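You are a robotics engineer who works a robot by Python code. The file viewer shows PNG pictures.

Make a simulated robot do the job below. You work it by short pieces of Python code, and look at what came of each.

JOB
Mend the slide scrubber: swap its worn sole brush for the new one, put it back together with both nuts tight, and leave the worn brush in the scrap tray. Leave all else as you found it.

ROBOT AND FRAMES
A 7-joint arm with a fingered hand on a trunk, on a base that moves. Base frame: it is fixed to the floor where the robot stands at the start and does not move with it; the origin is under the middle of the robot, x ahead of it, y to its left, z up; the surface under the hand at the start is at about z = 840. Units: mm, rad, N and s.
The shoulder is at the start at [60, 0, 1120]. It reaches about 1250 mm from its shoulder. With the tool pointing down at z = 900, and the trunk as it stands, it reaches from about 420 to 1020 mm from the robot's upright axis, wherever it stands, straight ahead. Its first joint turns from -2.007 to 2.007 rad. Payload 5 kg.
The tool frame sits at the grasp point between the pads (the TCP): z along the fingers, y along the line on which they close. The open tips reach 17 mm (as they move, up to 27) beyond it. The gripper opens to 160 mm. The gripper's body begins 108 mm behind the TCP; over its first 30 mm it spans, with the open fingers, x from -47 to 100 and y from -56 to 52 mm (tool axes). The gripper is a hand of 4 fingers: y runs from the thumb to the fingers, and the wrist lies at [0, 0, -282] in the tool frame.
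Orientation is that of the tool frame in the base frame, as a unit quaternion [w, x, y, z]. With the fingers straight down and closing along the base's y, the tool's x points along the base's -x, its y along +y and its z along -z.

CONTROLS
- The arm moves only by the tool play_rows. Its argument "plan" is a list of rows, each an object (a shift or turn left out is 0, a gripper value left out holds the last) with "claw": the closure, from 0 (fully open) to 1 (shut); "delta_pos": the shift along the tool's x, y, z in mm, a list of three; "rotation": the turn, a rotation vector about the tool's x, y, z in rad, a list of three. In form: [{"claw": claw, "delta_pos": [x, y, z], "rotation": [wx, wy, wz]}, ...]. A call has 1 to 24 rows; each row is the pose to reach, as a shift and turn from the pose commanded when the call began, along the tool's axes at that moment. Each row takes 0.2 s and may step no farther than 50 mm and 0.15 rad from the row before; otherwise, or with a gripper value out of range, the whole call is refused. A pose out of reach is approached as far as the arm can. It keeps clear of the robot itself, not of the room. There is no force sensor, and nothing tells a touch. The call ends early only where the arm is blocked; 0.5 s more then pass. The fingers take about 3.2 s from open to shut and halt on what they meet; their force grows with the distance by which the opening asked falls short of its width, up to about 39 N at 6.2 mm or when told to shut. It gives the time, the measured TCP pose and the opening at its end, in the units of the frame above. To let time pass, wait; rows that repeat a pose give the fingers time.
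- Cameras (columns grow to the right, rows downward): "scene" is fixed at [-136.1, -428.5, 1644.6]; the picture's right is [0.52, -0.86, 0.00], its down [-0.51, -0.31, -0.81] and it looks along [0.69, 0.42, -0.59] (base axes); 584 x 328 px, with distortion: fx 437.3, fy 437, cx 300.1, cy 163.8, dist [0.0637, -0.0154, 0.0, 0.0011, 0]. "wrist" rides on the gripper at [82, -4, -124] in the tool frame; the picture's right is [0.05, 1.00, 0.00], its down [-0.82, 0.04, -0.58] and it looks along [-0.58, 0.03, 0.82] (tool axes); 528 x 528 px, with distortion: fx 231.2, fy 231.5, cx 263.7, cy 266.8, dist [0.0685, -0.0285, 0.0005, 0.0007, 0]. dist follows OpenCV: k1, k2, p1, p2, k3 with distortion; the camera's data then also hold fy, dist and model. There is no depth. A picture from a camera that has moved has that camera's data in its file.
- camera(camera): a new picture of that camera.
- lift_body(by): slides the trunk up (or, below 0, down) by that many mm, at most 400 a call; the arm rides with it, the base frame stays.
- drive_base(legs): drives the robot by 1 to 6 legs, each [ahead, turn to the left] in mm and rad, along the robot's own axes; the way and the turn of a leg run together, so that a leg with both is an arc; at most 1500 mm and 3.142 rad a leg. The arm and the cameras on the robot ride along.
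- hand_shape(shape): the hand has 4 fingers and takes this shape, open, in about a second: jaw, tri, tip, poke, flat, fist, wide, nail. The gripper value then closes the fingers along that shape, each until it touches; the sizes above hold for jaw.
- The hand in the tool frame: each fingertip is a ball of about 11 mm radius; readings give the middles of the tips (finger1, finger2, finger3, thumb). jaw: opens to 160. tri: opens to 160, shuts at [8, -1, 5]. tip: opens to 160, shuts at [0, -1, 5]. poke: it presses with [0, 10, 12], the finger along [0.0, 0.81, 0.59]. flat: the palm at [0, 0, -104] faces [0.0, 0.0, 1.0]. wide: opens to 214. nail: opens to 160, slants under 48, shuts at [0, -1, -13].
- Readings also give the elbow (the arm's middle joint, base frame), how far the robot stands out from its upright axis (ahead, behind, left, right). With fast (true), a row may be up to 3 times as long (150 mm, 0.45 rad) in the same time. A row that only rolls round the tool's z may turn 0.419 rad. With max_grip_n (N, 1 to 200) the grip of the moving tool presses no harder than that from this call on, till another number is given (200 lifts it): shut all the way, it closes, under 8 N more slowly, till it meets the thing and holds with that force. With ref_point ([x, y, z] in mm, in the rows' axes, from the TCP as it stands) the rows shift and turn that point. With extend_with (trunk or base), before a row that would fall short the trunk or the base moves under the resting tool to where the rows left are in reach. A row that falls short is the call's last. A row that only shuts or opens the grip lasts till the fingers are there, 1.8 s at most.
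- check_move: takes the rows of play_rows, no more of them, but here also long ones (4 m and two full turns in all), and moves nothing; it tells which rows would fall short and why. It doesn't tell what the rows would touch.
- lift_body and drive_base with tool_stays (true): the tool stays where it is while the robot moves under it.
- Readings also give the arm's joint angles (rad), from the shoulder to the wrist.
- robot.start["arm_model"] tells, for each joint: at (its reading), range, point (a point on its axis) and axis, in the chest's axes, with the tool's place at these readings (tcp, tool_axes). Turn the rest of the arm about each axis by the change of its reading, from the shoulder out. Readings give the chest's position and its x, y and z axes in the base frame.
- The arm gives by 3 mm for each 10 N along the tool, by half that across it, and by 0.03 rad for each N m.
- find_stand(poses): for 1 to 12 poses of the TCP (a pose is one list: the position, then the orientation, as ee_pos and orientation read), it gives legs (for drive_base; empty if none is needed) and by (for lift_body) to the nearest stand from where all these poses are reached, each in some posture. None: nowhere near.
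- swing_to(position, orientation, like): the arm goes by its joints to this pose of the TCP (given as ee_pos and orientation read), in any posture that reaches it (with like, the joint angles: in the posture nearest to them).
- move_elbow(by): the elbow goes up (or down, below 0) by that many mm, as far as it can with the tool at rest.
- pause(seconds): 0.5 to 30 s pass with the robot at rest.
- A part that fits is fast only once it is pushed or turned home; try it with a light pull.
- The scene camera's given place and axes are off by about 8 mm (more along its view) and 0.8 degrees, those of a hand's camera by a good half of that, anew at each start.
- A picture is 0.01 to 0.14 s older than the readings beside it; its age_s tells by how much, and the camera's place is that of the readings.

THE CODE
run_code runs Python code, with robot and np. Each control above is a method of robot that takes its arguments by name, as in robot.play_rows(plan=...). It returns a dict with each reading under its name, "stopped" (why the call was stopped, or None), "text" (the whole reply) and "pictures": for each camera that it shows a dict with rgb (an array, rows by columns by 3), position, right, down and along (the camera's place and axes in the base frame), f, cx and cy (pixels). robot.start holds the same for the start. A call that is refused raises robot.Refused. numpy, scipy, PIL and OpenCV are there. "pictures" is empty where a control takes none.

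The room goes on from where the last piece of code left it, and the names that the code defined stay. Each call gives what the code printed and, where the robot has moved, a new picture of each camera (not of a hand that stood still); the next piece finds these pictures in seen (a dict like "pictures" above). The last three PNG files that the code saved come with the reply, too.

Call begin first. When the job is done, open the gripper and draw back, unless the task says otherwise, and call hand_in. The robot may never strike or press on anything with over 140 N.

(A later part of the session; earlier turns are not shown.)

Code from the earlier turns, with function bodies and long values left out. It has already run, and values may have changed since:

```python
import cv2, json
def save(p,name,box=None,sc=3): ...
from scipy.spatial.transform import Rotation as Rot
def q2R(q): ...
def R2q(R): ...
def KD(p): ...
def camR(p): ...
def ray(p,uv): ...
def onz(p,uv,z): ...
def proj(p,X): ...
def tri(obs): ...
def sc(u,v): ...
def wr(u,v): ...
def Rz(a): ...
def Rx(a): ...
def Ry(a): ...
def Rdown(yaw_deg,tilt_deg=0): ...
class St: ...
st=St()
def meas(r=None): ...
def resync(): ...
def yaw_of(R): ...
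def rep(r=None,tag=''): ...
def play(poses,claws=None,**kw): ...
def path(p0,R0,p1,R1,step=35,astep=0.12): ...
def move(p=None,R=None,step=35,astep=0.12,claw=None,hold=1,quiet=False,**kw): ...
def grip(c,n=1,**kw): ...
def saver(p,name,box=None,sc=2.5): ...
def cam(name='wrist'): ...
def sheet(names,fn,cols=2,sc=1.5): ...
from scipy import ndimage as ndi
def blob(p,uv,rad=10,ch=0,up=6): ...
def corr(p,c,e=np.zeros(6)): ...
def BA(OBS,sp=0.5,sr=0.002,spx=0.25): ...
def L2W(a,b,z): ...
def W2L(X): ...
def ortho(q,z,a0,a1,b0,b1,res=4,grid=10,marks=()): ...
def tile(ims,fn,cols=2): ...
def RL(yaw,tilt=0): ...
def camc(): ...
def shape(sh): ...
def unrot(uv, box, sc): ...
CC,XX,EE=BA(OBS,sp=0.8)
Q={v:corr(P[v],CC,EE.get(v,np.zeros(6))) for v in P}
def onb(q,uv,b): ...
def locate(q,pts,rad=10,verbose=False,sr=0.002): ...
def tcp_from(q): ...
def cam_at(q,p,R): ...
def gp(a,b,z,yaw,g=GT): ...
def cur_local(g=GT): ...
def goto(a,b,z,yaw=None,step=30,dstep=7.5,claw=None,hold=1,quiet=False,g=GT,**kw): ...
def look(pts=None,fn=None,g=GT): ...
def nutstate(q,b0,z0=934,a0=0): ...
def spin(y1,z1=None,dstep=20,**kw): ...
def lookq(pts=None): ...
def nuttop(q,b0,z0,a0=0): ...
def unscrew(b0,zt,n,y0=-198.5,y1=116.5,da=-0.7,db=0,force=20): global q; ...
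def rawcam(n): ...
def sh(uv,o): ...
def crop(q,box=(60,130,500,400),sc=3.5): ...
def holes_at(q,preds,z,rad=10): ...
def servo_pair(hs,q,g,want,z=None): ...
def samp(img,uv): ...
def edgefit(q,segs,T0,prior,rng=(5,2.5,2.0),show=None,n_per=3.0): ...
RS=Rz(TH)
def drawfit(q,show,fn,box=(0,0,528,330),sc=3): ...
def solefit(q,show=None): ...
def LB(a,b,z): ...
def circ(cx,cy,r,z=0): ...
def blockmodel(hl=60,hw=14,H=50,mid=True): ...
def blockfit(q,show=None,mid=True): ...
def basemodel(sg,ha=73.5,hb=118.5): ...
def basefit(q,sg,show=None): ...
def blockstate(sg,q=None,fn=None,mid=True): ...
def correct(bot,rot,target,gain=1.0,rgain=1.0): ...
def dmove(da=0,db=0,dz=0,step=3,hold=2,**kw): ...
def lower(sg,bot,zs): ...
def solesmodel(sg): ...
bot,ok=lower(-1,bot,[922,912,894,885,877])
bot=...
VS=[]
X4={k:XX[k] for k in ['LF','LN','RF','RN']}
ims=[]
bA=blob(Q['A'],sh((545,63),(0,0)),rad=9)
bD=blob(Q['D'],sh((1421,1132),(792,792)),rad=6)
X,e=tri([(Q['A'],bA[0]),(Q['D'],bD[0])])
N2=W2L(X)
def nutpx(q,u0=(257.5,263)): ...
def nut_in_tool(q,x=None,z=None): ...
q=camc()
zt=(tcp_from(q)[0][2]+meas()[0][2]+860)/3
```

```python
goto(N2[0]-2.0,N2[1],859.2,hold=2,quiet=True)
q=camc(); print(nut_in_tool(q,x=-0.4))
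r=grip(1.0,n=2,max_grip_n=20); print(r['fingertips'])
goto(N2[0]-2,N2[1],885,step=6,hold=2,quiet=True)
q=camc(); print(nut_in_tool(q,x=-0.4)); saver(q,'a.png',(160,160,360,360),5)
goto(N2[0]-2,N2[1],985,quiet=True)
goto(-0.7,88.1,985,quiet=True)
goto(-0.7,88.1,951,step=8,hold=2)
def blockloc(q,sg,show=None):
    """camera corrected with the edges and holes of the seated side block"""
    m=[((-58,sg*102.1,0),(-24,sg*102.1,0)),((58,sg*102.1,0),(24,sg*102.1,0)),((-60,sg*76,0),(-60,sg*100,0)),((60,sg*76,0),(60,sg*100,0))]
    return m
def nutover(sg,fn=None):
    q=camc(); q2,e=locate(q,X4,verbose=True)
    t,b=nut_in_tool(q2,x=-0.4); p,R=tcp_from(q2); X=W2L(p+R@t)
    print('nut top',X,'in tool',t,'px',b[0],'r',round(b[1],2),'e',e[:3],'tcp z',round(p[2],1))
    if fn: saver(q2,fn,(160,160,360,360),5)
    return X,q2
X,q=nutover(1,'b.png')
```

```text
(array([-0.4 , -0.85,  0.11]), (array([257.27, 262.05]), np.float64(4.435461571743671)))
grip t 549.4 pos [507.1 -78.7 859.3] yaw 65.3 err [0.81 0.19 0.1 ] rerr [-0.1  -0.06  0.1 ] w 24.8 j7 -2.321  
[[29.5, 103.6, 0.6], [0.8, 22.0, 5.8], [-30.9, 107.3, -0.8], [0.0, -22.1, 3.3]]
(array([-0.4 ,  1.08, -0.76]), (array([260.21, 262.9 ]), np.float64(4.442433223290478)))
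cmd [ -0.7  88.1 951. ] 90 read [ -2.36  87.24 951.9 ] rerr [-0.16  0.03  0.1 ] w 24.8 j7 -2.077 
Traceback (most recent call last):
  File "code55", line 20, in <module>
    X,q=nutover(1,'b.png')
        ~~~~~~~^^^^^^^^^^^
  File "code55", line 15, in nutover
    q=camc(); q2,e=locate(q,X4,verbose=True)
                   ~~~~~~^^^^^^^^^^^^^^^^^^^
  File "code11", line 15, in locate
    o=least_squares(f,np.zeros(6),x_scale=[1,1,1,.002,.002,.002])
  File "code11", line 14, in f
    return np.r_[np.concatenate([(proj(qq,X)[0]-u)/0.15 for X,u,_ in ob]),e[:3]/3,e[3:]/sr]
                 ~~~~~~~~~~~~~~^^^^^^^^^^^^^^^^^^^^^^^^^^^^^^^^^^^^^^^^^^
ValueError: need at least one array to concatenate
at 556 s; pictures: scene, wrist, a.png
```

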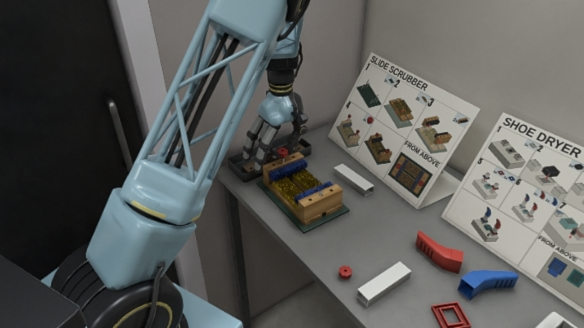

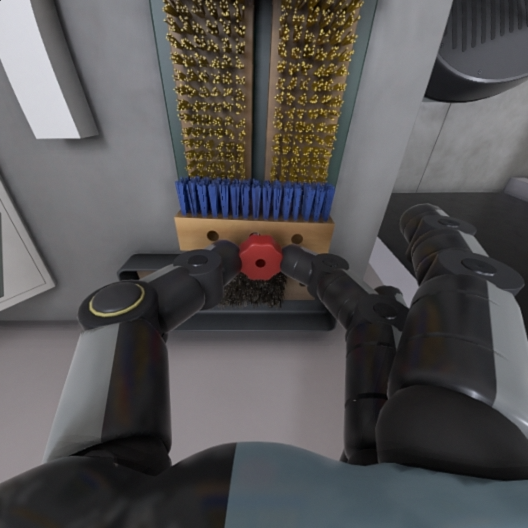

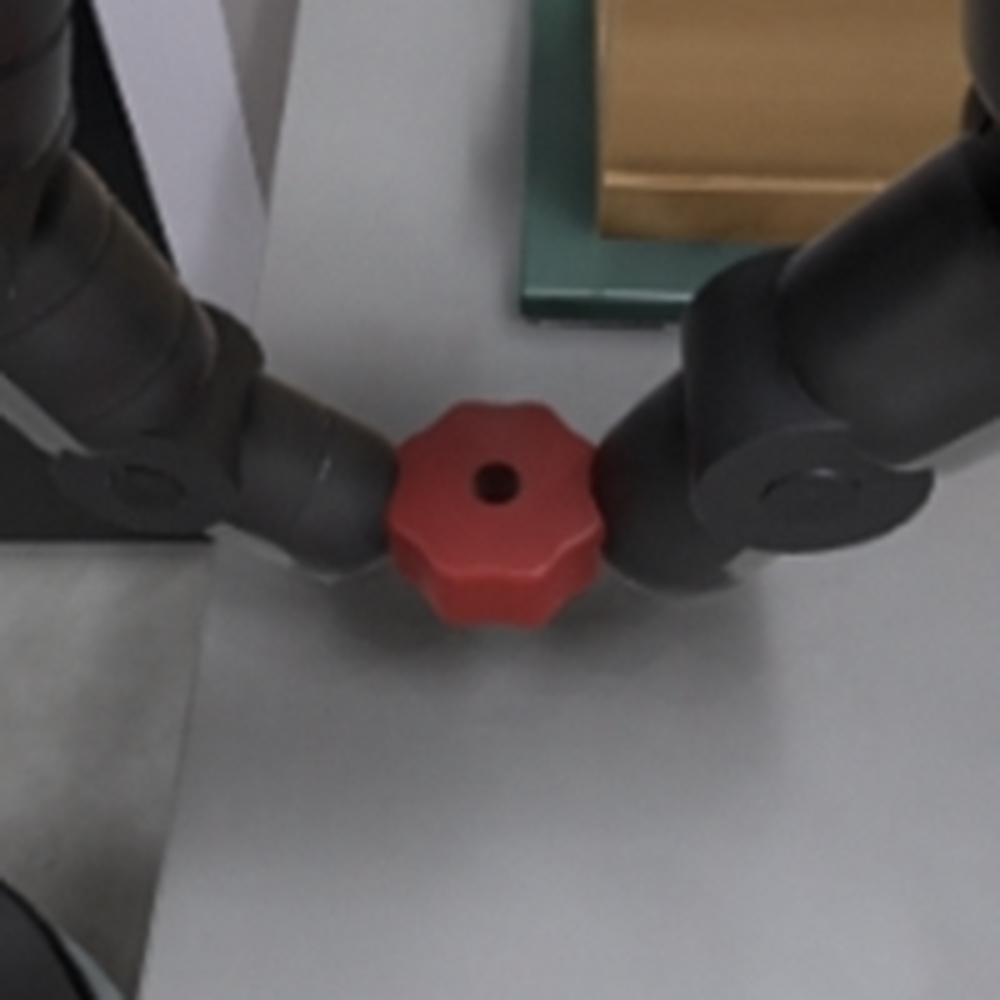

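```python
def woodmask(q):
    im=cv2.GaussianBlur(q['rgb'].astype(np.float32),(0,0),0.7); r,g,b=im[...,0],im[...,1],im[...,2]
    return (r>65)&(g>0.6*r)&(g<0.9*r)&(b<0.72*r)&(b>0.25*r)
def blockloc(q,sg,fn=None,extra=()):
    c0=L2W(0,88.15*sg,914.87); wm=woodmask(q); segs=[]
    cand=[]
    for a in np.arange(-57,57,4.):
        for s_ in(1,-1): cand.append(((a,14*s_,0),(a+2,14*s_,0),(a+1,11*s_,0)))
    for b in np.arange(-12,11,3.):
        for s_ in(1,-1): cand.append(((60*s_,b,0),(60*s_,b+2,0),(57*s_,b+1,0)))
    for a0 in(33,-33):
        for t in np.arange(0,6.2,.52): cand.append(((a0+4.6*np.cos(t),4.6*np.sin(t),0),(a0+4.6*np.cos(t+.2),4.6*np.sin(t+.2),0),(a0+7.5*np.cos(t),7.5*np.sin(t),0)))
    U=proj(q,[c0+RS@np.array(c[2]) for c in cand])
    for c,u in zip(cand,U):
        x,y=int(round(u[0])),int(round(u[1]))
        if 3<x<524 and 3<y<524 and wm[y-1:y+2,x-1:x+2].all(): segs.append(c[:2])
    sh_=[]; pb,Rb,e,k=edgefit(q,segs,(c0,RS),[1.5,1.5,1.0,.002,.002,.004],show=sh_,rng=(3,1.8,1.3))
    dR=RS@Rb.T; q2=dict(q); q2['position']=c0+dR@(q['position']-pb); q2['right'],q2['down'],q2['along']=(dR@camR(q)).T
    if fn: drawfit(q,sh_,fn,(150,170,370,350),5)
    return q2,W2L(pb),Rot.from_matrix(RS.T@Rb).as_rotvec(degrees=True)[2],len(segs),e
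STUD={1:np.array([-0.1,88.05]),-1:np.array([0.1,-87.65])}
def nutover(sg,fn=None):
    q=camc(); q2,pb,yw,n,e=blockloc(q,sg,fn)
    t,b=nut_in_tool(q2,x=-0.4); p,R=tcp_from(q2); X=W2L(p+R@t)
    print('nut top',X,'in tool',t,'| block',pb,round(yw,2),n,round(e,2))
    return X,q2,t
X,q,t=nutover(1,'a.png')
for v,sg in [('A',-1),('C',1),('B',1),('B',-1)]: print(blockloc(Q[v],sg)[1:])
```

```text
nut top [ -4.39  87.26 952.18] in tool [-0.4   0.93 -0.67] | block [  0.73  87.37 914.28] 0.25 65 0.11
(array([  0.04, -87.77, 914.59]), np.float64(-0.09831558593229438), 98, np.float64(0.10501383084041557))
(array([ -0.09,  87.73, 914.62]), np.float64(0.299122147686577), 98, np.float64(0.08974633368764079))
(array([  0.02,  88.15, 914.64]), np.float64(0.2537561727133676), 98, np.float64(0.060002209197135295))
(array([  0.14, -88.12, 914.31]), np.float64(-0.16982876168846303), 88, np.float64(0.09163035528834773))
at 556 s; pictures: a.png
```

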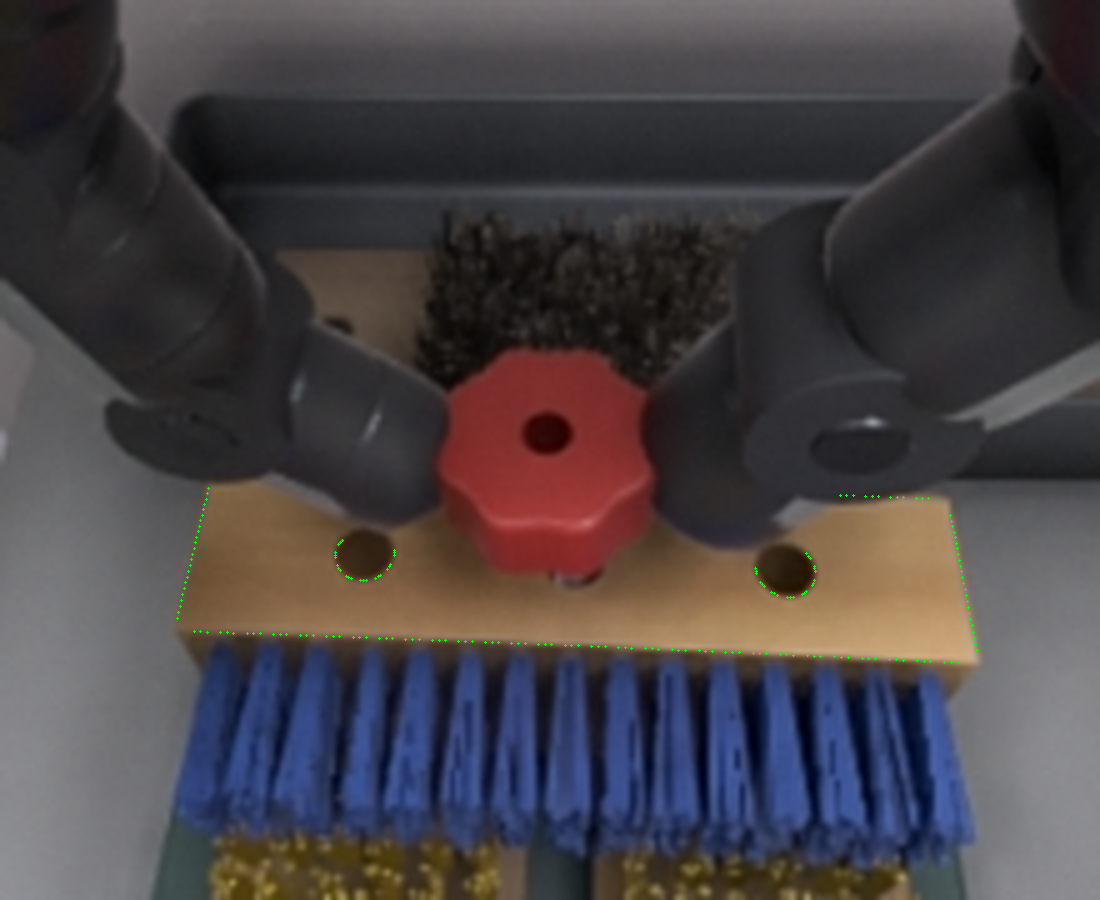

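```python
def nut_align(sg,X,zt,off=(0,0),n=3):
    for i in range(n):
        d=STUD[sg]+off-X[:2]
        if np.linalg.norm(d)<0.45 and i>0: break
        dmove(*(d*(1 if i==0 else 0.7)),zt-X[2])
        X,q,t=nutover(sg)
    return X
X=nut_align(1,X,948.5,(-0.5,0))
zc=X[2]
for z in [944,941,938.5]:
    dmove(0,0,z-zc,step=1.5); zc=z
    X,q,t=nutover(1,'a.png')
    if X[2]-z>2: print('held'); break
```

```text
nut top [  0.64  88.59 948.02] in tool [-0.4   0.93 -0.67] | block [ -0.12  87.97 915.54] 0.25 63 0.1
nut top [  0.77  88.82 948.76] in tool [-0.4   0.92 -0.67] | block [  0.29  87.78 915.02] 0.19 65 0.1
nut top [ -1.24  87.79 948.32] in tool [-0.4   0.92 -0.67] | block [  0.14  88.8  914.37] 0.29 64 0.09
nut top [ -0.96  88.22 944.08] in tool [-0.4   0.92 -0.57] | block [  0.59  88.53 914.98] 0.09 60 0.09
nut top [ -0.25  88.18 940.34] in tool [-0.4   0.98 -0.37] | block [ -0.69  87.75 915.21] 0.14 54 0.1
nut top [ -0.41  88.6  938.14] in tool [-0.4   0.99 -0.46] | block [  0.71  87.98 914.6 ] 0.29 53 0.11
at 562 s; pictures: scene, wrist, a.png
```

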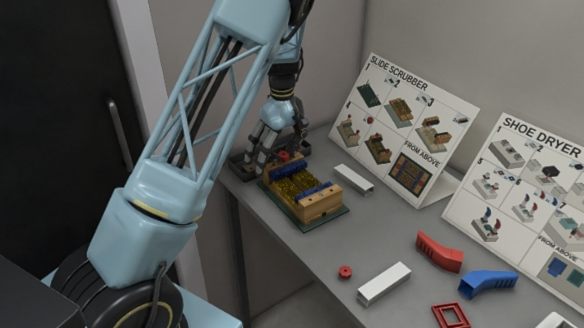

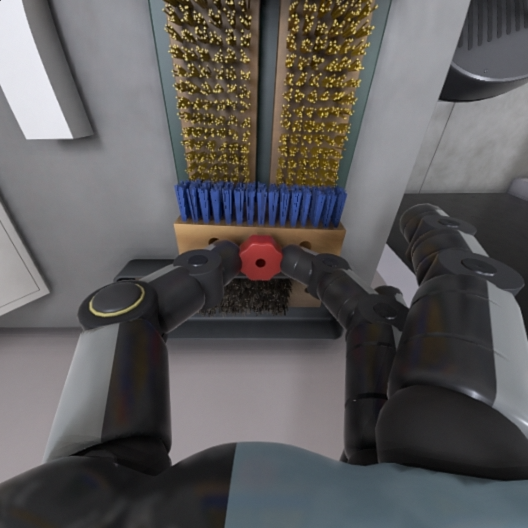

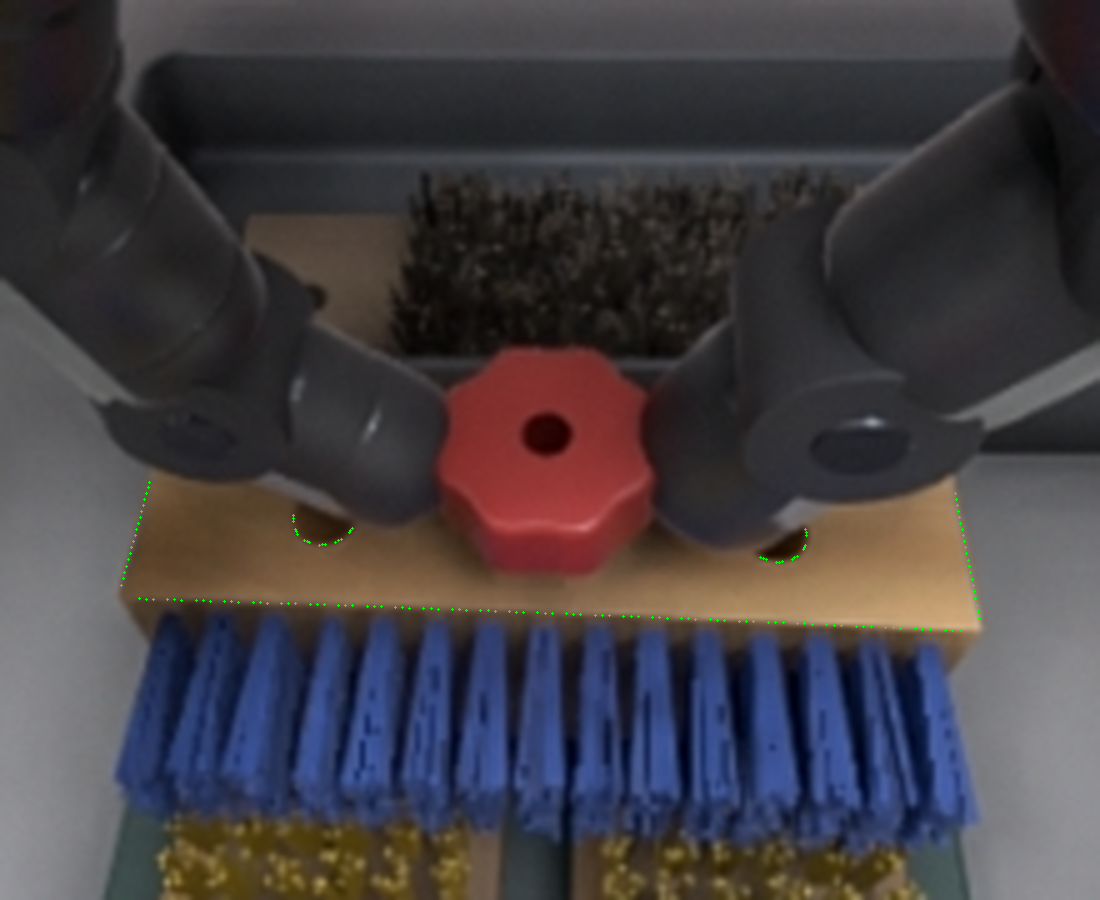

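```python
GN=np.array([-0.4,0.8,0]); l=cur_local(GN); print(l,st.yaw)
def nutz(sg,z0,fn=None):
    q=camc(); q2,pb,yw,n,e=blockloc(q,sg,fn)
    X,u=nuttop(q2,STUD[sg][1],z0,STUD[sg][0])
    p,R=tcp_from(q2)
    ang=lobe(q2,sg,X[2]) if X is not None else None
    print('nut top',X,'lobe',ang,'tcp',W2L(p),'| block',pb,round(yw,2),n,'w',st.last['width'])
    return X,q2,ang
def lobe(q,sg,z):
    th=np.radians(np.arange(0,360,2.)); rr=np.arange(10,18,0.25)
    pts=np.array([L2W(STUD[sg][0]+r*np.cos(t),STUD[sg][1]+r*np.sin(t),z-0.6) for t in th for r in rr])
    u=proj(q,pts).reshape(len(th),len(rr),2); c=samp(q['rgb'].astype(np.float32),u)
    red=(c[...,0]-c[...,1])/(c[...,0]+c[...,1]+10); m=np.clip((red-0.2)/0.08,0,1)
    rad=10+m.sum(1)*0.25
    cam_=W2L(q['position']); away=np.arctan2(STUD[sg][1]-cam_[1],STUD[sg][0]-cam_[0])
    dth=(th-away+np.pi)%(2*np.pi)-np.pi; k=np.abs(dth)<np.radians(58)
    A=np.c_[np.ones(k.sum()),np.cos(th[k]),np.sin(th[k]),np.cos(8*th[k]),np.sin(8*th[k])]
    x=np.linalg.lstsq(A,rad[k],rcond=None)[0]
    return round(float(np.degrees(np.arctan2(x[4],x[3]))/8),1),round(float(np.hypot(x[3],x[4])),2)
goto(l[0],l[1],l[2]-1.5,g=GN,hold=1,quiet=True)
X,q,an=nutz(1,938)
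goto(l[0],l[1],l[2]-2.2,-180,g=GN,hold=2)
X,q,an=nutz(1,937.5,'a.png')
goto(l[0],l[1],l[2]+1.5,g=GN,hold=2)
X,q,an=nutz(1,937.5)
```

```text
[ -0.74  88.37 937.71] 90
nut top [ -0.2   88.05 938.55] lobe (20.6, 0.63) tcp [  0.53  88.77 936.07] | block [ -0.38  88.99 913.69] 0.31 53 w 24.8
cmd [ -0.74  88.37 935.51] -180 read [ -1.95  87.81 935.9 ] rerr [ 0.05  0.22 -0.07] w 24.6 j7 1.911 
nut top [ -0.11  88.5  936.66] lobe (0.3, 0.51) tcp [ -0.28  88.83 934.8 ] | block [ -0.01  88.96 915.06] 0.28 75 w 24.6
cmd [ -0.74  88.37 939.21] -180 read [ -1.51  87.35 937.2 ] rerr [0.05 0.22 0.04] w 24.2 j7 1.909 
nut top [ -0.11  88.52 936.6 ] lobe (0.3, 0.56) tcp [ -0.31  88.68 935.4 ] | block [ -0.3   87.99 915.29] 0.3 74 w 24.2
at 571 s; pictures: scene, wrist, a.png
```

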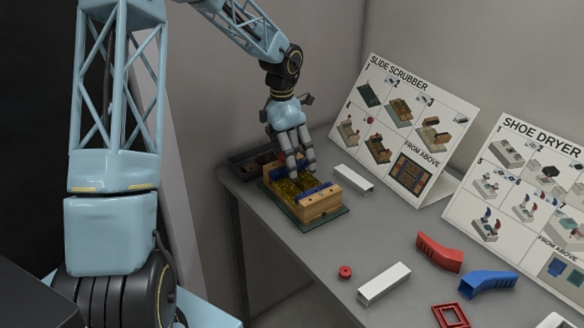

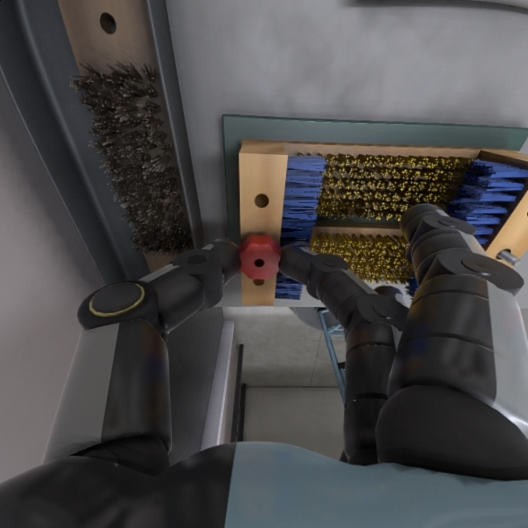

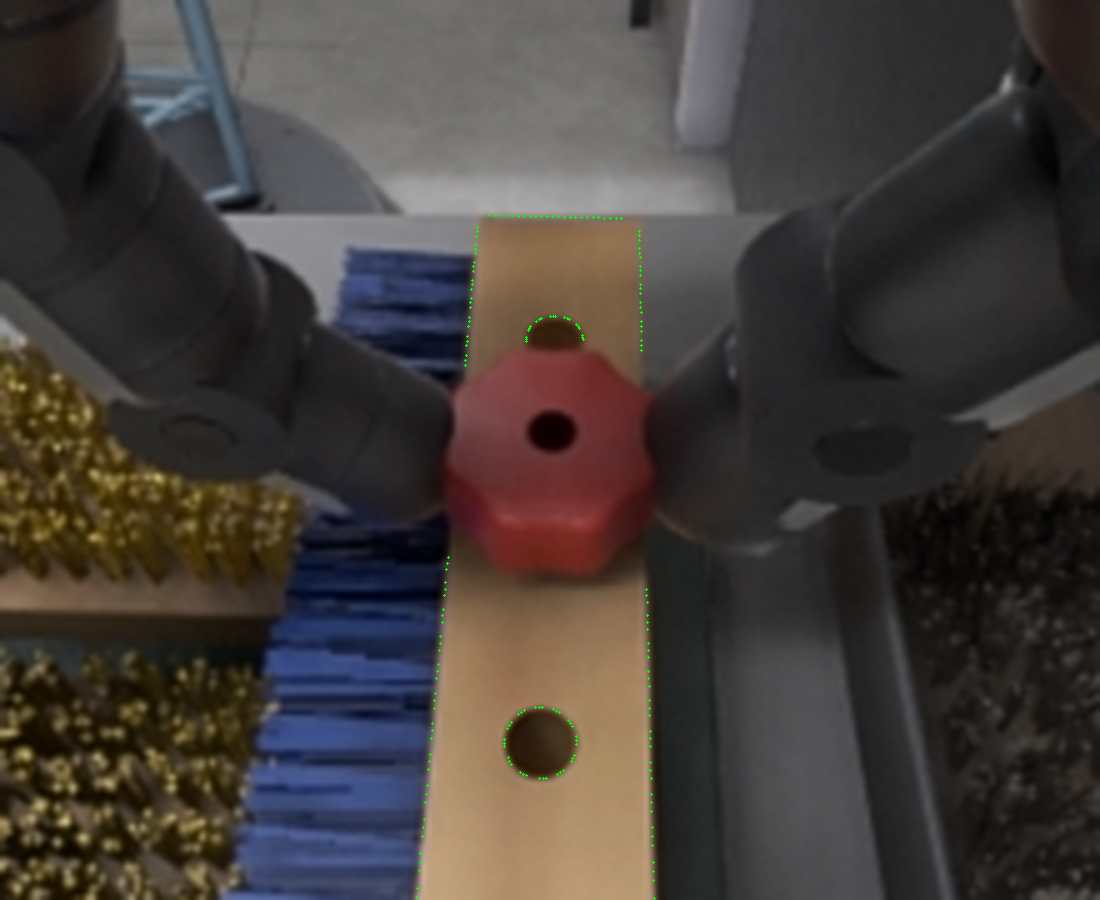

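```python
def lobe(q,sg,z):
    th=np.radians(np.arange(0,360,2.)); rr=np.arange(10,18,0.25)
    pts=np.array([L2W(STUD[sg][0]+r*np.cos(t),STUD[sg][1]+r*np.sin(t),z-0.6) for t in th for r in rr])
    u=proj(q,pts).reshape(len(th),len(rr),2); c=samp(q['rgb'].astype(np.float32),u)
    red=np.minimum(c[...,0]-c[...,1],c[...,0]-2*c[...,1]+c[...,2]); m=np.clip(red/np.maximum(red[:,:4].mean(1,keepdims=True),20),0,1)
    rad=10+m.sum(1)*0.25
    cam_=W2L(q['position']); away=np.arctan2(STUD[sg][1]-cam_[1],STUD[sg][0]-cam_[0])
    dth=(th-away+np.pi)%(2*np.pi)-np.pi; k=np.abs(dth)<np.radians(58)
    A=np.c_[np.ones(k.sum()),np.cos(th[k]),np.sin(th[k]),np.cos(8*th[k]),np.sin(8*th[k])]
    x=np.linalg.lstsq(A,rad[k],rcond=None)[0]
    return round(float(np.degrees(np.arctan2(x[4],x[3]))/8)%45,1),round(float(np.hypot(x[3],x[4])),2)
print(lobe(q,1,936.6),lobe(Q['c'],1,933.7),lobe(Q['c'],-1,933.7),lobe(Q['g'],1,933.7),lobe(Q['e'],-1,933.7))
def regrip(sg,zt,y0,force=20,da=-0.6):
    b0=STUD[sg][1]
    l=cur_local(); goto(l[0],l[1],zt-0.5,quiet=True,hold=0)
    play([(st.p,st.R)],[0.70])
    goto(da,b0,zt+1.5,quiet=True,hold=0)
    r=spin(y0)
    goto(da,b0,max(zt-0.8,933.0),hold=2,quiet=True)
    r=play([(st.p,st.R)]*2,[1,1],max_grip_n=force)
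def screw(sg,zt,n,y0=135,y1=-180,da=-0.6):
    for i in range(n):
        regrip(sg,zt,y0)
        r=goto(da,STUD[sg][1],max(zt-1.7,932.8),y1,hold=2,quiet=True)
        X,q,an=nutz(sg,zt-0.9,'a.png')
        if r['stopped'] or X is None: break
        d=zt-X[2]; zt=X[2]
        if d<0.5: print('little progress'); break
    return zt
zt=screw(1,936.6,3)
```

```text
(20.8, 0.5) (5.2, 0.45) (5.6, 0.54) (5.3, 0.61) (5.0, 0.59)
nut top [ -0.1   88.41 935.72] lobe (21.3, 0.49) tcp [  0.61  87.7  933.97] | block [  1.76  88.81 915.31] 0.26 69 w 23.6
nut top [ -0.1   88.48 934.87] lobe (21.9, 0.48) tcp [  0.92  87.36 933.35] | block [ -0.33  87.46 915.28] 0.26 75 w 24.0
nut top [ -0.1   88.49 934.3 ] lobe (21.7, 0.48) tcp [  0.46  87.35 932.78] | block [ -1.08  88.12 915.8 ] 0.26 74 w 23.8
at 628 s; pictures: scene, wrist, a.png
```

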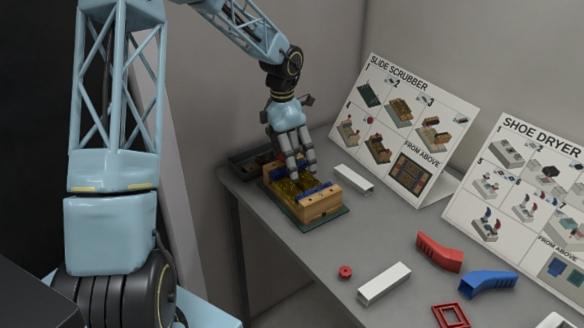

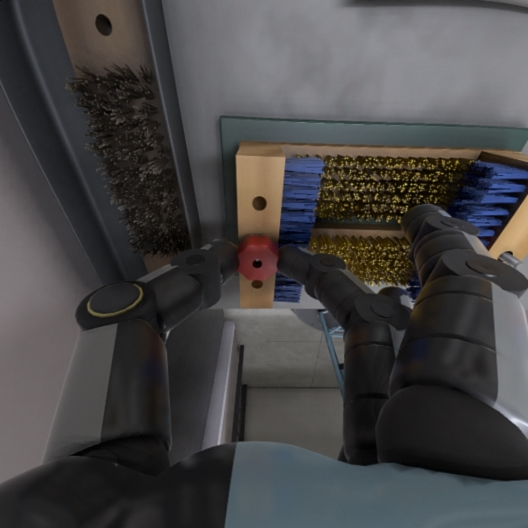

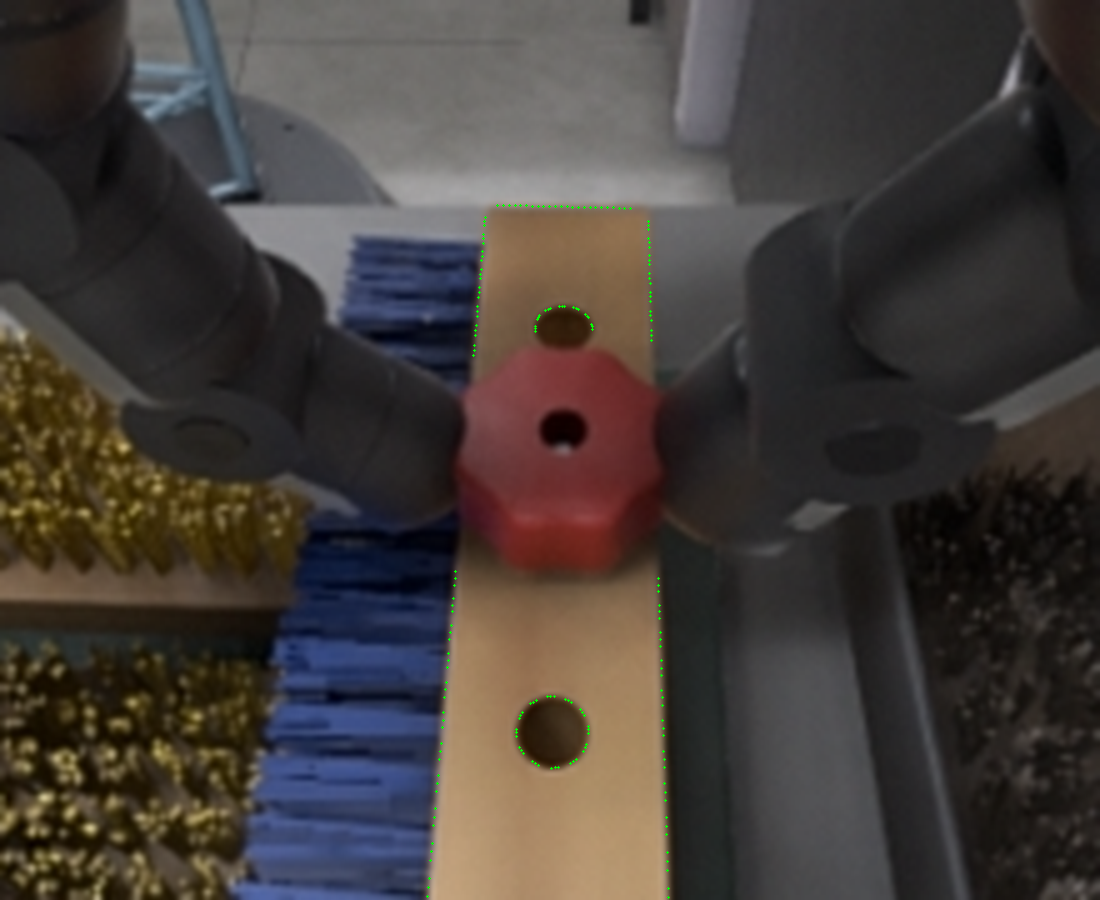

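```python
def tighten(sg,y0,y1,lobe0,step=20,da=-0.6,z=932.9):
    """lobe0: lobe angle at the hand's present yaw"""
    y=y0; out=[]
    while y>y1+1:
        y=max(y-step,y1)
        r=goto(da,STUD[sg][1],z,y,dstep=5,hold=2,quiet=True)
        q=camc(); q2,pb,yw,n,e=blockloc(q,sg)
        an=lobe(q2,sg,933.7); ex=(lobe0+y-y0)%45; lag=(an[0]-ex+22.5)%45-22.5
        rerr=np.degrees(Rot.from_matrix(meas()[1]@st.R.T).as_rotvec())[2]
        print('yaw',y,'lobe',an,'lag %.1f'%lag,'arm lag %.2f'%rerr,'block',pb[:2],round(yw,2),'w',r['width'],r['stopped'] or '')
        if r['stopped'] or abs(lag)>6 or abs(yw)>1.5: break
    return q2,y
regrip(1,934,135,force=200)
print(st.last['width'],st.last['fingertips'])
q,y=tighten(1,135,-180,21.7)
saver(q,'a.png',(150,170,370,350),5)
```

```text
22.9 [[29.8, 114.3, -5.7], [0.3, 19.5, 6.2], [-29.4, 115.6, -6.6], [0.0, -24.1, 3.7]]
yaw 115 lobe (2.8, 0.51) lag 1.1 arm lag 0.24 block [ 0.96 88.62] 0.51 w 22.3 
yaw 95 lobe (28.8, 0.51) lag 2.1 arm lag 0.05 block [-0.16 88.05] 0.13 w 22.3 
yaw 75 lobe (9.4, 0.59) lag 2.7 arm lag 0.16 block [-0.11 88.6 ] 0.15 w 22.4 
yaw 55 lobe (35.1, 0.49) lag 3.4 arm lag 0.02 block [-0.16 87.91] 0.22 w 22.4 
yaw 35 lobe (16.3, 0.51) lag 4.6 arm lag 0.19 block [ 0.18 87.3 ] 0.21 w 22.4 
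yaw 15 lobe (40.1, 0.68) lag 3.4 arm lag -0.01 block [ 0.27 88.69] 0.26 w 22.4 
yaw -5 lobe (19.8, 0.51) lag 3.1 arm lag -0.02 block [ 0.04 86.57] 0.07 w 22.4 
yaw -25 lobe (1.2, 0.61) lag 4.5 arm lag 0.06 block [ 0.04 87.76] 0.18 w 22.3 
yaw -45 lobe (23.5, 0.76) lag 1.8 arm lag -0.05 block [ 0.28 88.7 ] 0.33 w 22.3 
yaw -65 lobe (3.0, 0.64) lag 1.3 arm lag 0.07 block [-0.03 87.78] 0.07 w 22.3 
yaw -85 lobe (28.9, 0.55) lag 2.2 arm lag -0.04 block [-1.6  88.59] 0.09 w 22.2 
yaw -105 lobe (8.0, 0.59) lag 1.3 arm lag 0.32 block [ 0.27 88.27] 0.18 w 22.4 
yaw -125 lobe (32.7, 0.47) lag 1.0 arm lag 0.13 block [ 0.87 87.14] 0.14 w 22.3 
yaw -145 lobe (14.8, 0.6) lag 3.1 arm lag 0.19 block [ 0.78 87.84] 0.08 w 22.3 
yaw -165 lobe (39.4, 0.68) lag 2.7 arm lag -0.01 block [ 0.68 88.94] -0.05 w 22.3 
yaw -180 lobe (25.5, 0.53) lag 3.8 arm lag 0.26 block [-0.66 87.45] -0.11 w 22.3
at 658 s; pictures: scene, wrist, a.png
```

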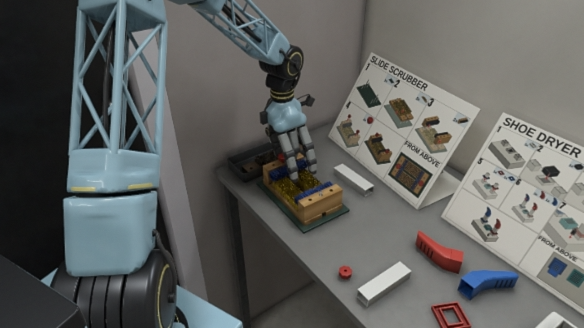

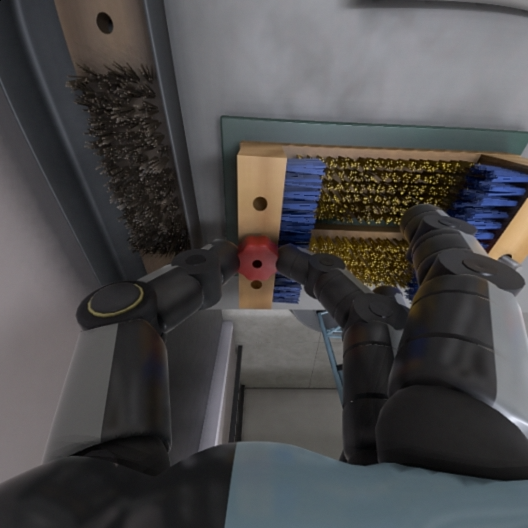

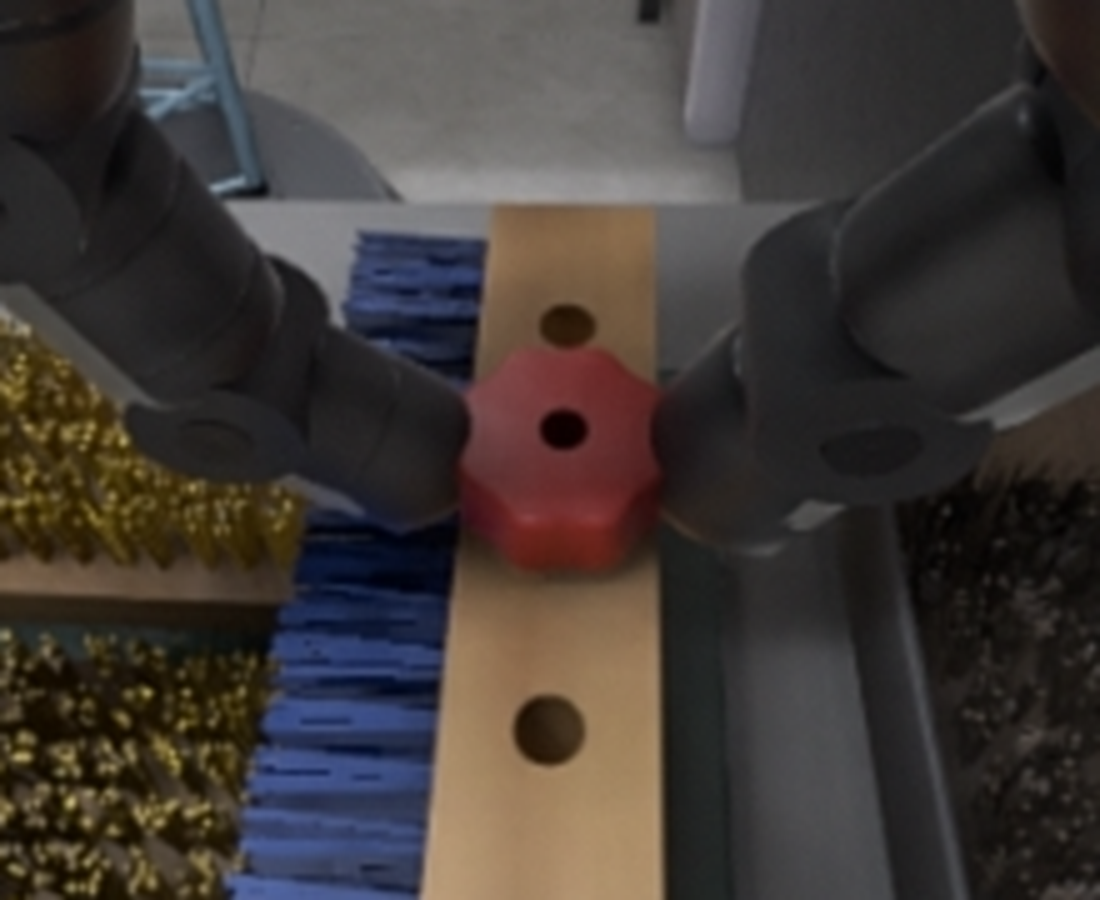

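```python
X,q,an=nutz(1,933.5)
regrip(1,934,135,force=200)
X,q,an=nutz(1,933.5)
q,y=tighten(1,135,0,an[0],step=10)
saver(q,'a.png',(150,170,370,350),5)
```

```text
nut top [ -0.1   88.43 933.47] lobe (24.9, 0.51) tcp [  0.54  87.27 932.21] | block [ -0.66  87.45 914.89] -0.1 76 w 22.3
nut top [  0.07  88.22 934.04] lobe (26.1, 0.57) tcp [  0.34  86.96 931.64] | block [ -0.65  87.85 915.44] -0.05 59 w 24.9
yaw 125 lobe (18.3, 0.65) lag 2.2 arm lag 0.37 block [-0.27 87.9 ] -0.23 w 24.8 
yaw 115 lobe (9.9, 0.51) lag 3.8 arm lag 0.40 block [ 1.06 87.73] -0.05 w 24.7 
yaw 105 lobe (43.9, 0.51) lag 2.8 arm lag 0.26 block [ 1.44 87.38] -0.08 w 25.1 
yaw 95 lobe (36.5, 0.57) lag 5.4 arm lag 0.69 block [-0.14 88.15] -0.11 w 25.1 
yaw 85 lobe (27.7, 0.53) lag 6.6 arm lag 0.68 block [ 0.35 88.14] -0.31 w 25.1
at 672 s; pictures: scene, wrist, a.png
```

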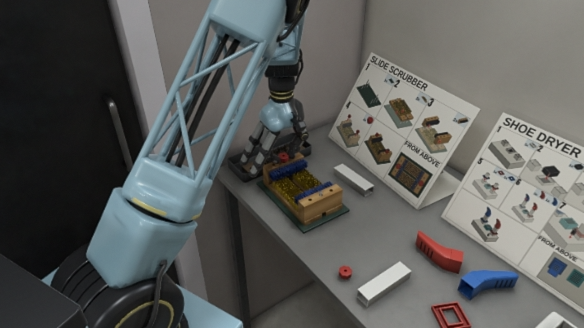

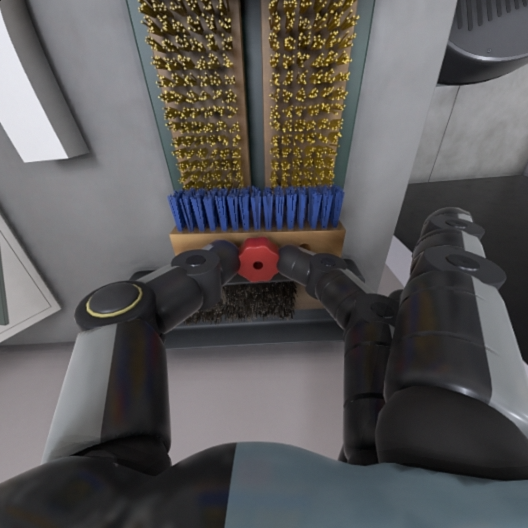

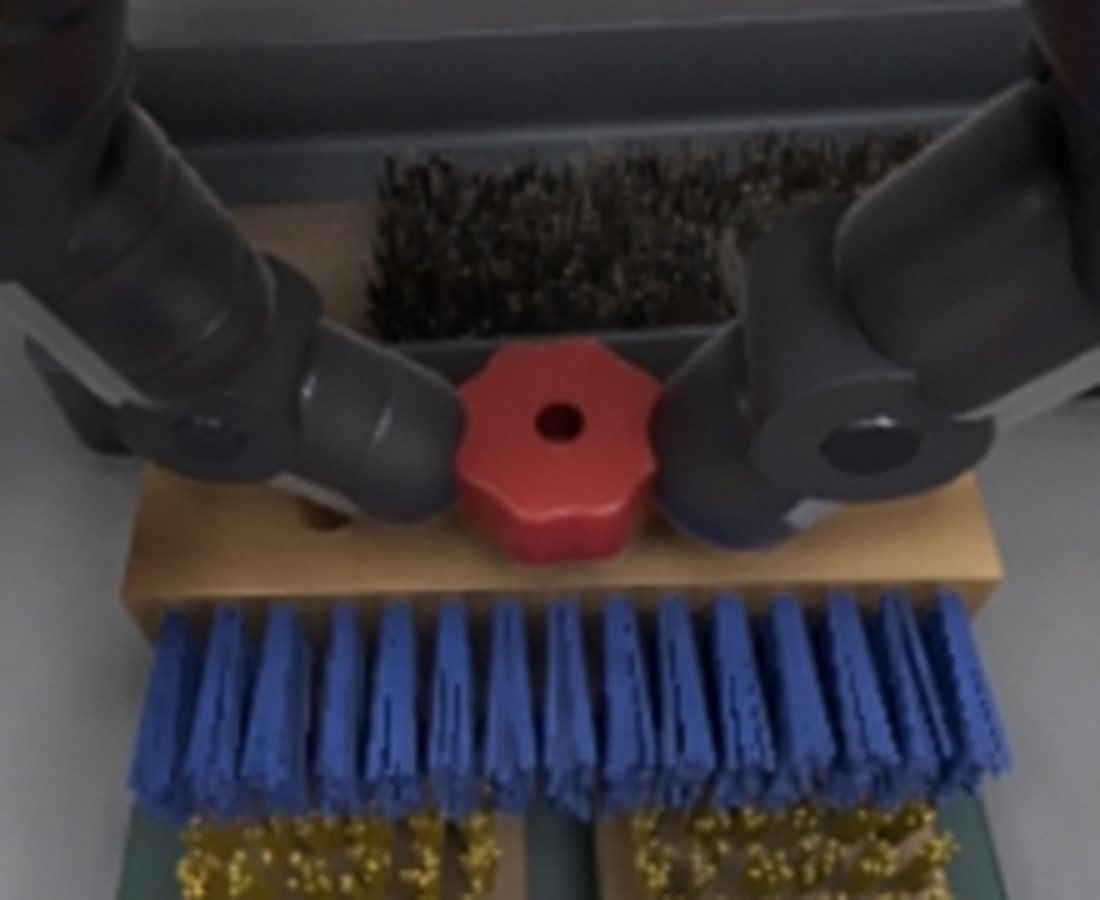

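```python
def snug(sg,n,step=5,da=-0.6,z=933.2):
    prev=None;slow=0
    for i in range(n):
        r=goto(da,STUD[sg][1],z,st.yaw-step,dstep=2.5,hold=2,quiet=True)
        q=camc(); q2,pb,yw,k,e=blockloc(q,sg); an=lobe(q2,sg,933.7)
        rerr=np.degrees(Rot.from_matrix(meas()[1]@st.R.T).as_rotvec())[2]
        adv=None if prev is None else round(-((an[0]-prev+22.5)%45-22.5),1); prev=an[0]
        print('yaw',st.yaw,'lobe',an,'adv',adv,'arm lag %.2f'%rerr,'block',pb[:2],round(yw,2),'w',r['width'],r['stopped'] or '')
        slow=slow+1 if (adv is not None and adv<0.3*step) else 0
        if r['stopped'] or abs(yw)>1.5 or slow>=2: break
    return q2
q=snug(1,10)
saver(q,'a.png',(150,170,370,350),5)
```

```text
yaw 80 lobe (23.2, 0.53) adv None arm lag 0.70 block [-0.85 87.85] -0.23 w 25.1 
yaw 75 lobe (17.7, 0.51) adv 5.5 arm lag 0.93 block [ 0.23 87.72] -0.3 w 25.1 
yaw 70 lobe (14.2, 0.5) adv 3.5 arm lag 0.80 block [ 0.26 88.49] -0.36 w 25.1 
yaw 65 lobe (9.1, 0.52) adv 5.1 arm lag 0.61 block [ 0.63 87.76] -0.28 w 25.1 
yaw 60 lobe (5.1, 0.51) adv 4.0 arm lag 0.86 block [-0.51 88.46] -0.34 w 25.1 
yaw 55 lobe (44.4, 0.53) adv 5.7 arm lag 1.07 block [ 0.33 86.98] -0.33 w 25.1 
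yaw 50 lobe (40.7, 0.51) adv 3.7 arm lag 0.99 block [-0.64 87.93] -0.32 w 25.1 
yaw 45 lobe (35.8, 0.53) adv 4.9 arm lag 0.95 block [ 0.19 87.42] -0.27 w 25.2 
yaw 40 lobe (31.0, 0.57) adv 4.8 arm lag 1.19 block [-0.2  88.06] -0.35 w 25.2 
yaw 35 lobe (27.0, 0.62) adv 4.0 arm lag 1.11 block [-0.46 88.16] -0.21 w 25.2
at 681 s; pictures: scene, wrist, a.png
```

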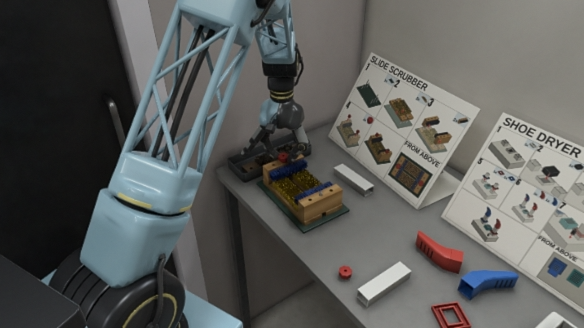

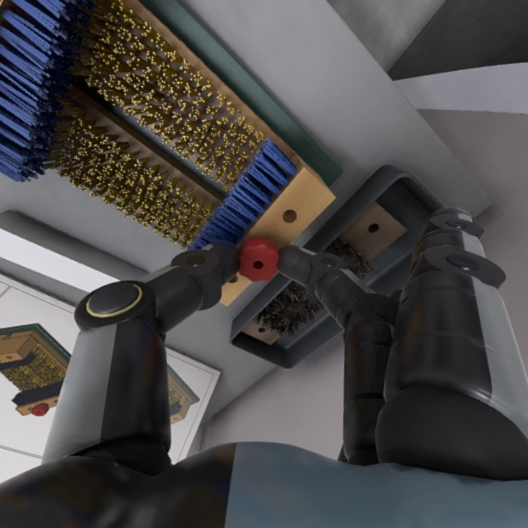

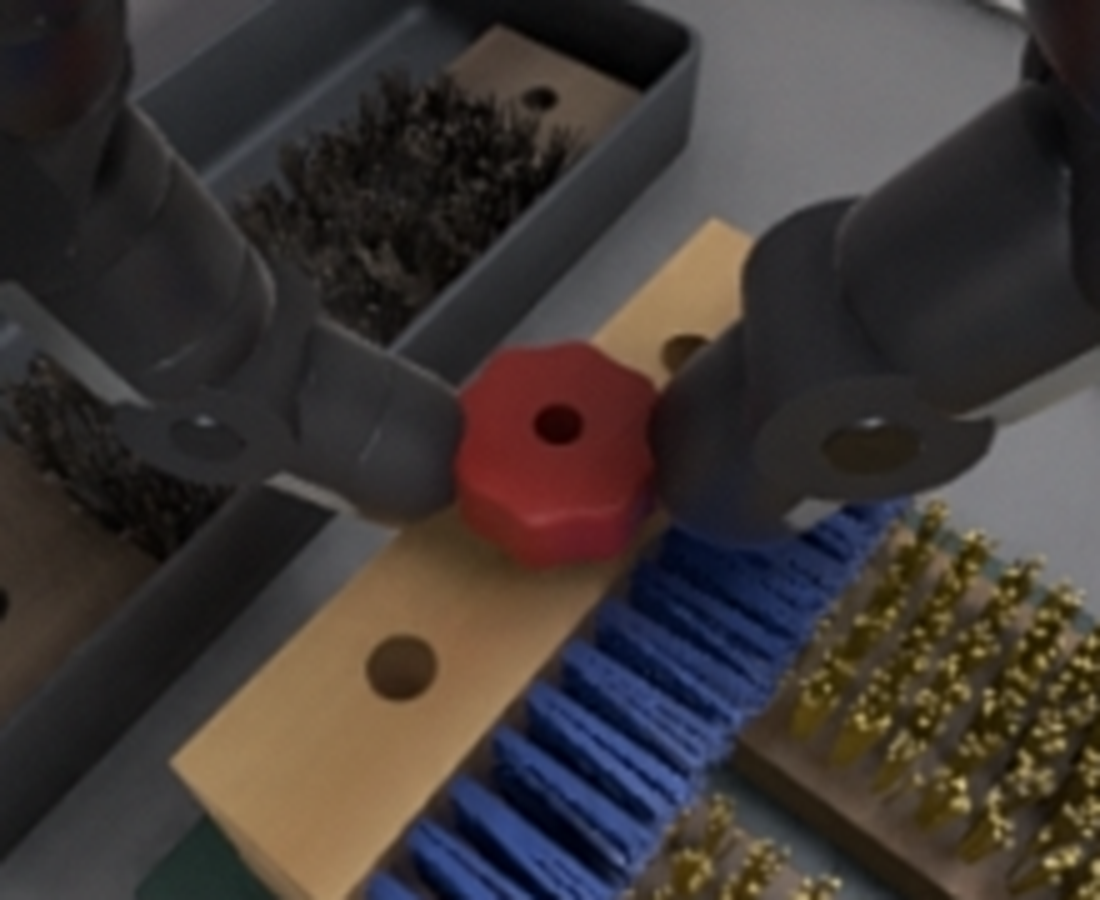

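```python
q=snug(1,6)
saver(q,'a.png',(150,170,370,350),5)
```

```text
yaw 30 lobe (22.5, 0.6) adv None arm lag 1.29 block [-0.71 87.79] -0.25 w 25.2 
yaw 25 lobe (17.8, 0.55) adv 4.7 arm lag 1.35 block [ 0.85 88.62] -0.33 w 25.2 
yaw 20 lobe (12.0, 0.57) adv 5.8 arm lag 1.31 block [ 0.55 87.94] -0.27 w 25.2 
yaw 15 lobe (8.3, 0.52) adv 3.7 arm lag 1.37 block [ 1.25 88.29] -0.52 w 25.2 
yaw 10 lobe (4.9, 0.55) adv 3.4 arm lag 1.20 block [-0.06 88.29] -0.48 w 25.2 
yaw 5 lobe (0.5, 0.6) adv 4.4 arm lag 1.45 block [ 1.14 88.09] -0.61 w 25.2
at 686 s; pictures: scene, wrist, a.png
```

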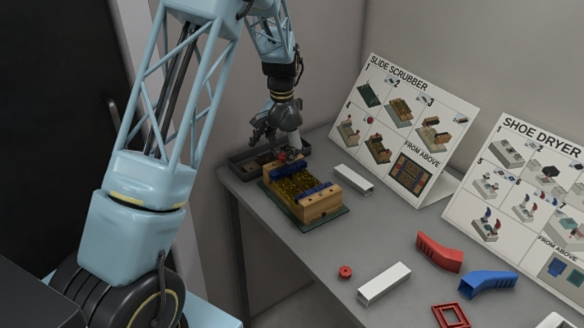

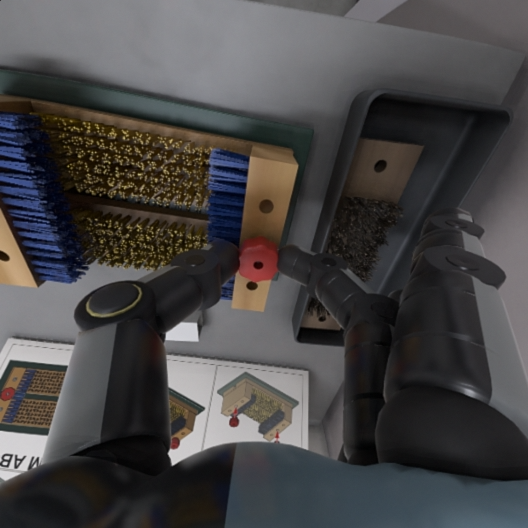

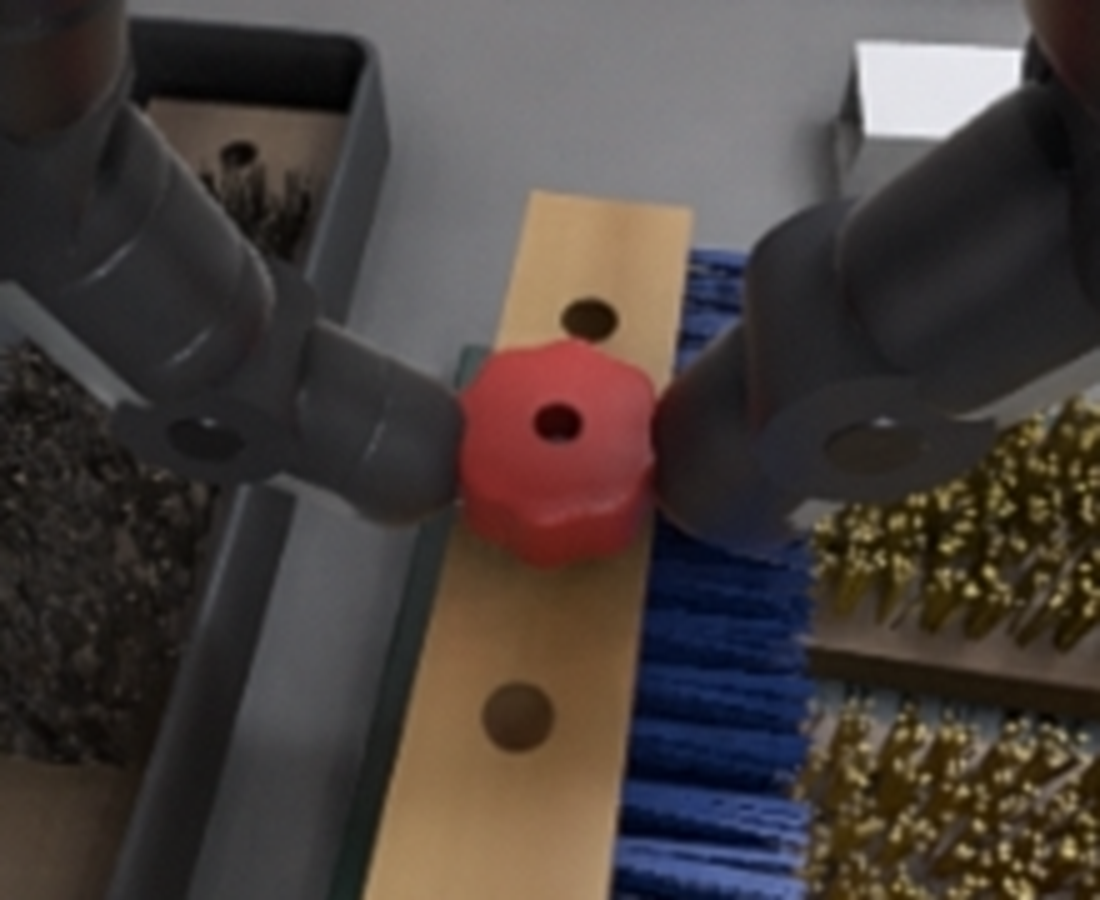

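```python
play([(st.p,st.R)]*2,[0.68]*2,max_grip_n=20)
X,q,an=nutz(1,933.3)
goto(-0.6,88,990,step=10,quiet=True)
goto(-40,-200,990,45,quiet=True,claw=0.72)
goto(-70,-250,940,45,hold=2,quiet=True); qa=camc()
goto(-70,-280,940,90,hold=2,quiet=True)
goto(-70,-280,885,hold=2,quiet=True,step=15); qb=camc()
ua=nutpx(qa,proj(qa,L2W(-70,-280,860))[0]); ub=nutpx(qb,proj(qb,L2W(-70,-280,860))[0])
print(W2L(onz(qa,ua[0],859.9)),W2L(onz(qb,ub[0],859.9)))
N1=(W2L(onz(qa,ua[0],859.9))+W2L(onz(qb,ub[0],859.9)))/2
goto(N1[0]-1,N1[1],859.2,step=5,hold=2)
q=camc(); t,b=nut_in_tool(q,z=0.0); print(t,b)
dmove(-(t[1]+0.3),-(t[0]+0.4),0)
q=camc(); t,b=nut_in_tool(q,z=0.0); print(t,b)
saver(q,'a.png',(160,160,360,360),5)
```

```text
nut top [ -0.14  88.41 933.32] lobe (1.5, 0.62) tcp [ -0.6   88.53 933.7 ] | block [  1.1   88.76 915.79] -0.55 77 w 50.8
[ -69.6  -277.48  859.9 ] [ -70.07 -276.75  859.9 ]
cmd [ -70.84 -277.11  859.2 ] 90 read [ -70.9  -278.33  860.2 ] rerr [-0.22  0.13  0.  ] w 45.0 j7 -2.646 
[-0.34 -1.35  0.  ] (array([256.51, 262.04]), np.float64(4.3366818085596615))
[-1.06 -0.29  0.  ] (array([258.09, 263.01]), np.float64(4.371205224227103))
at 700 s; pictures: scene, wrist, a.png
```

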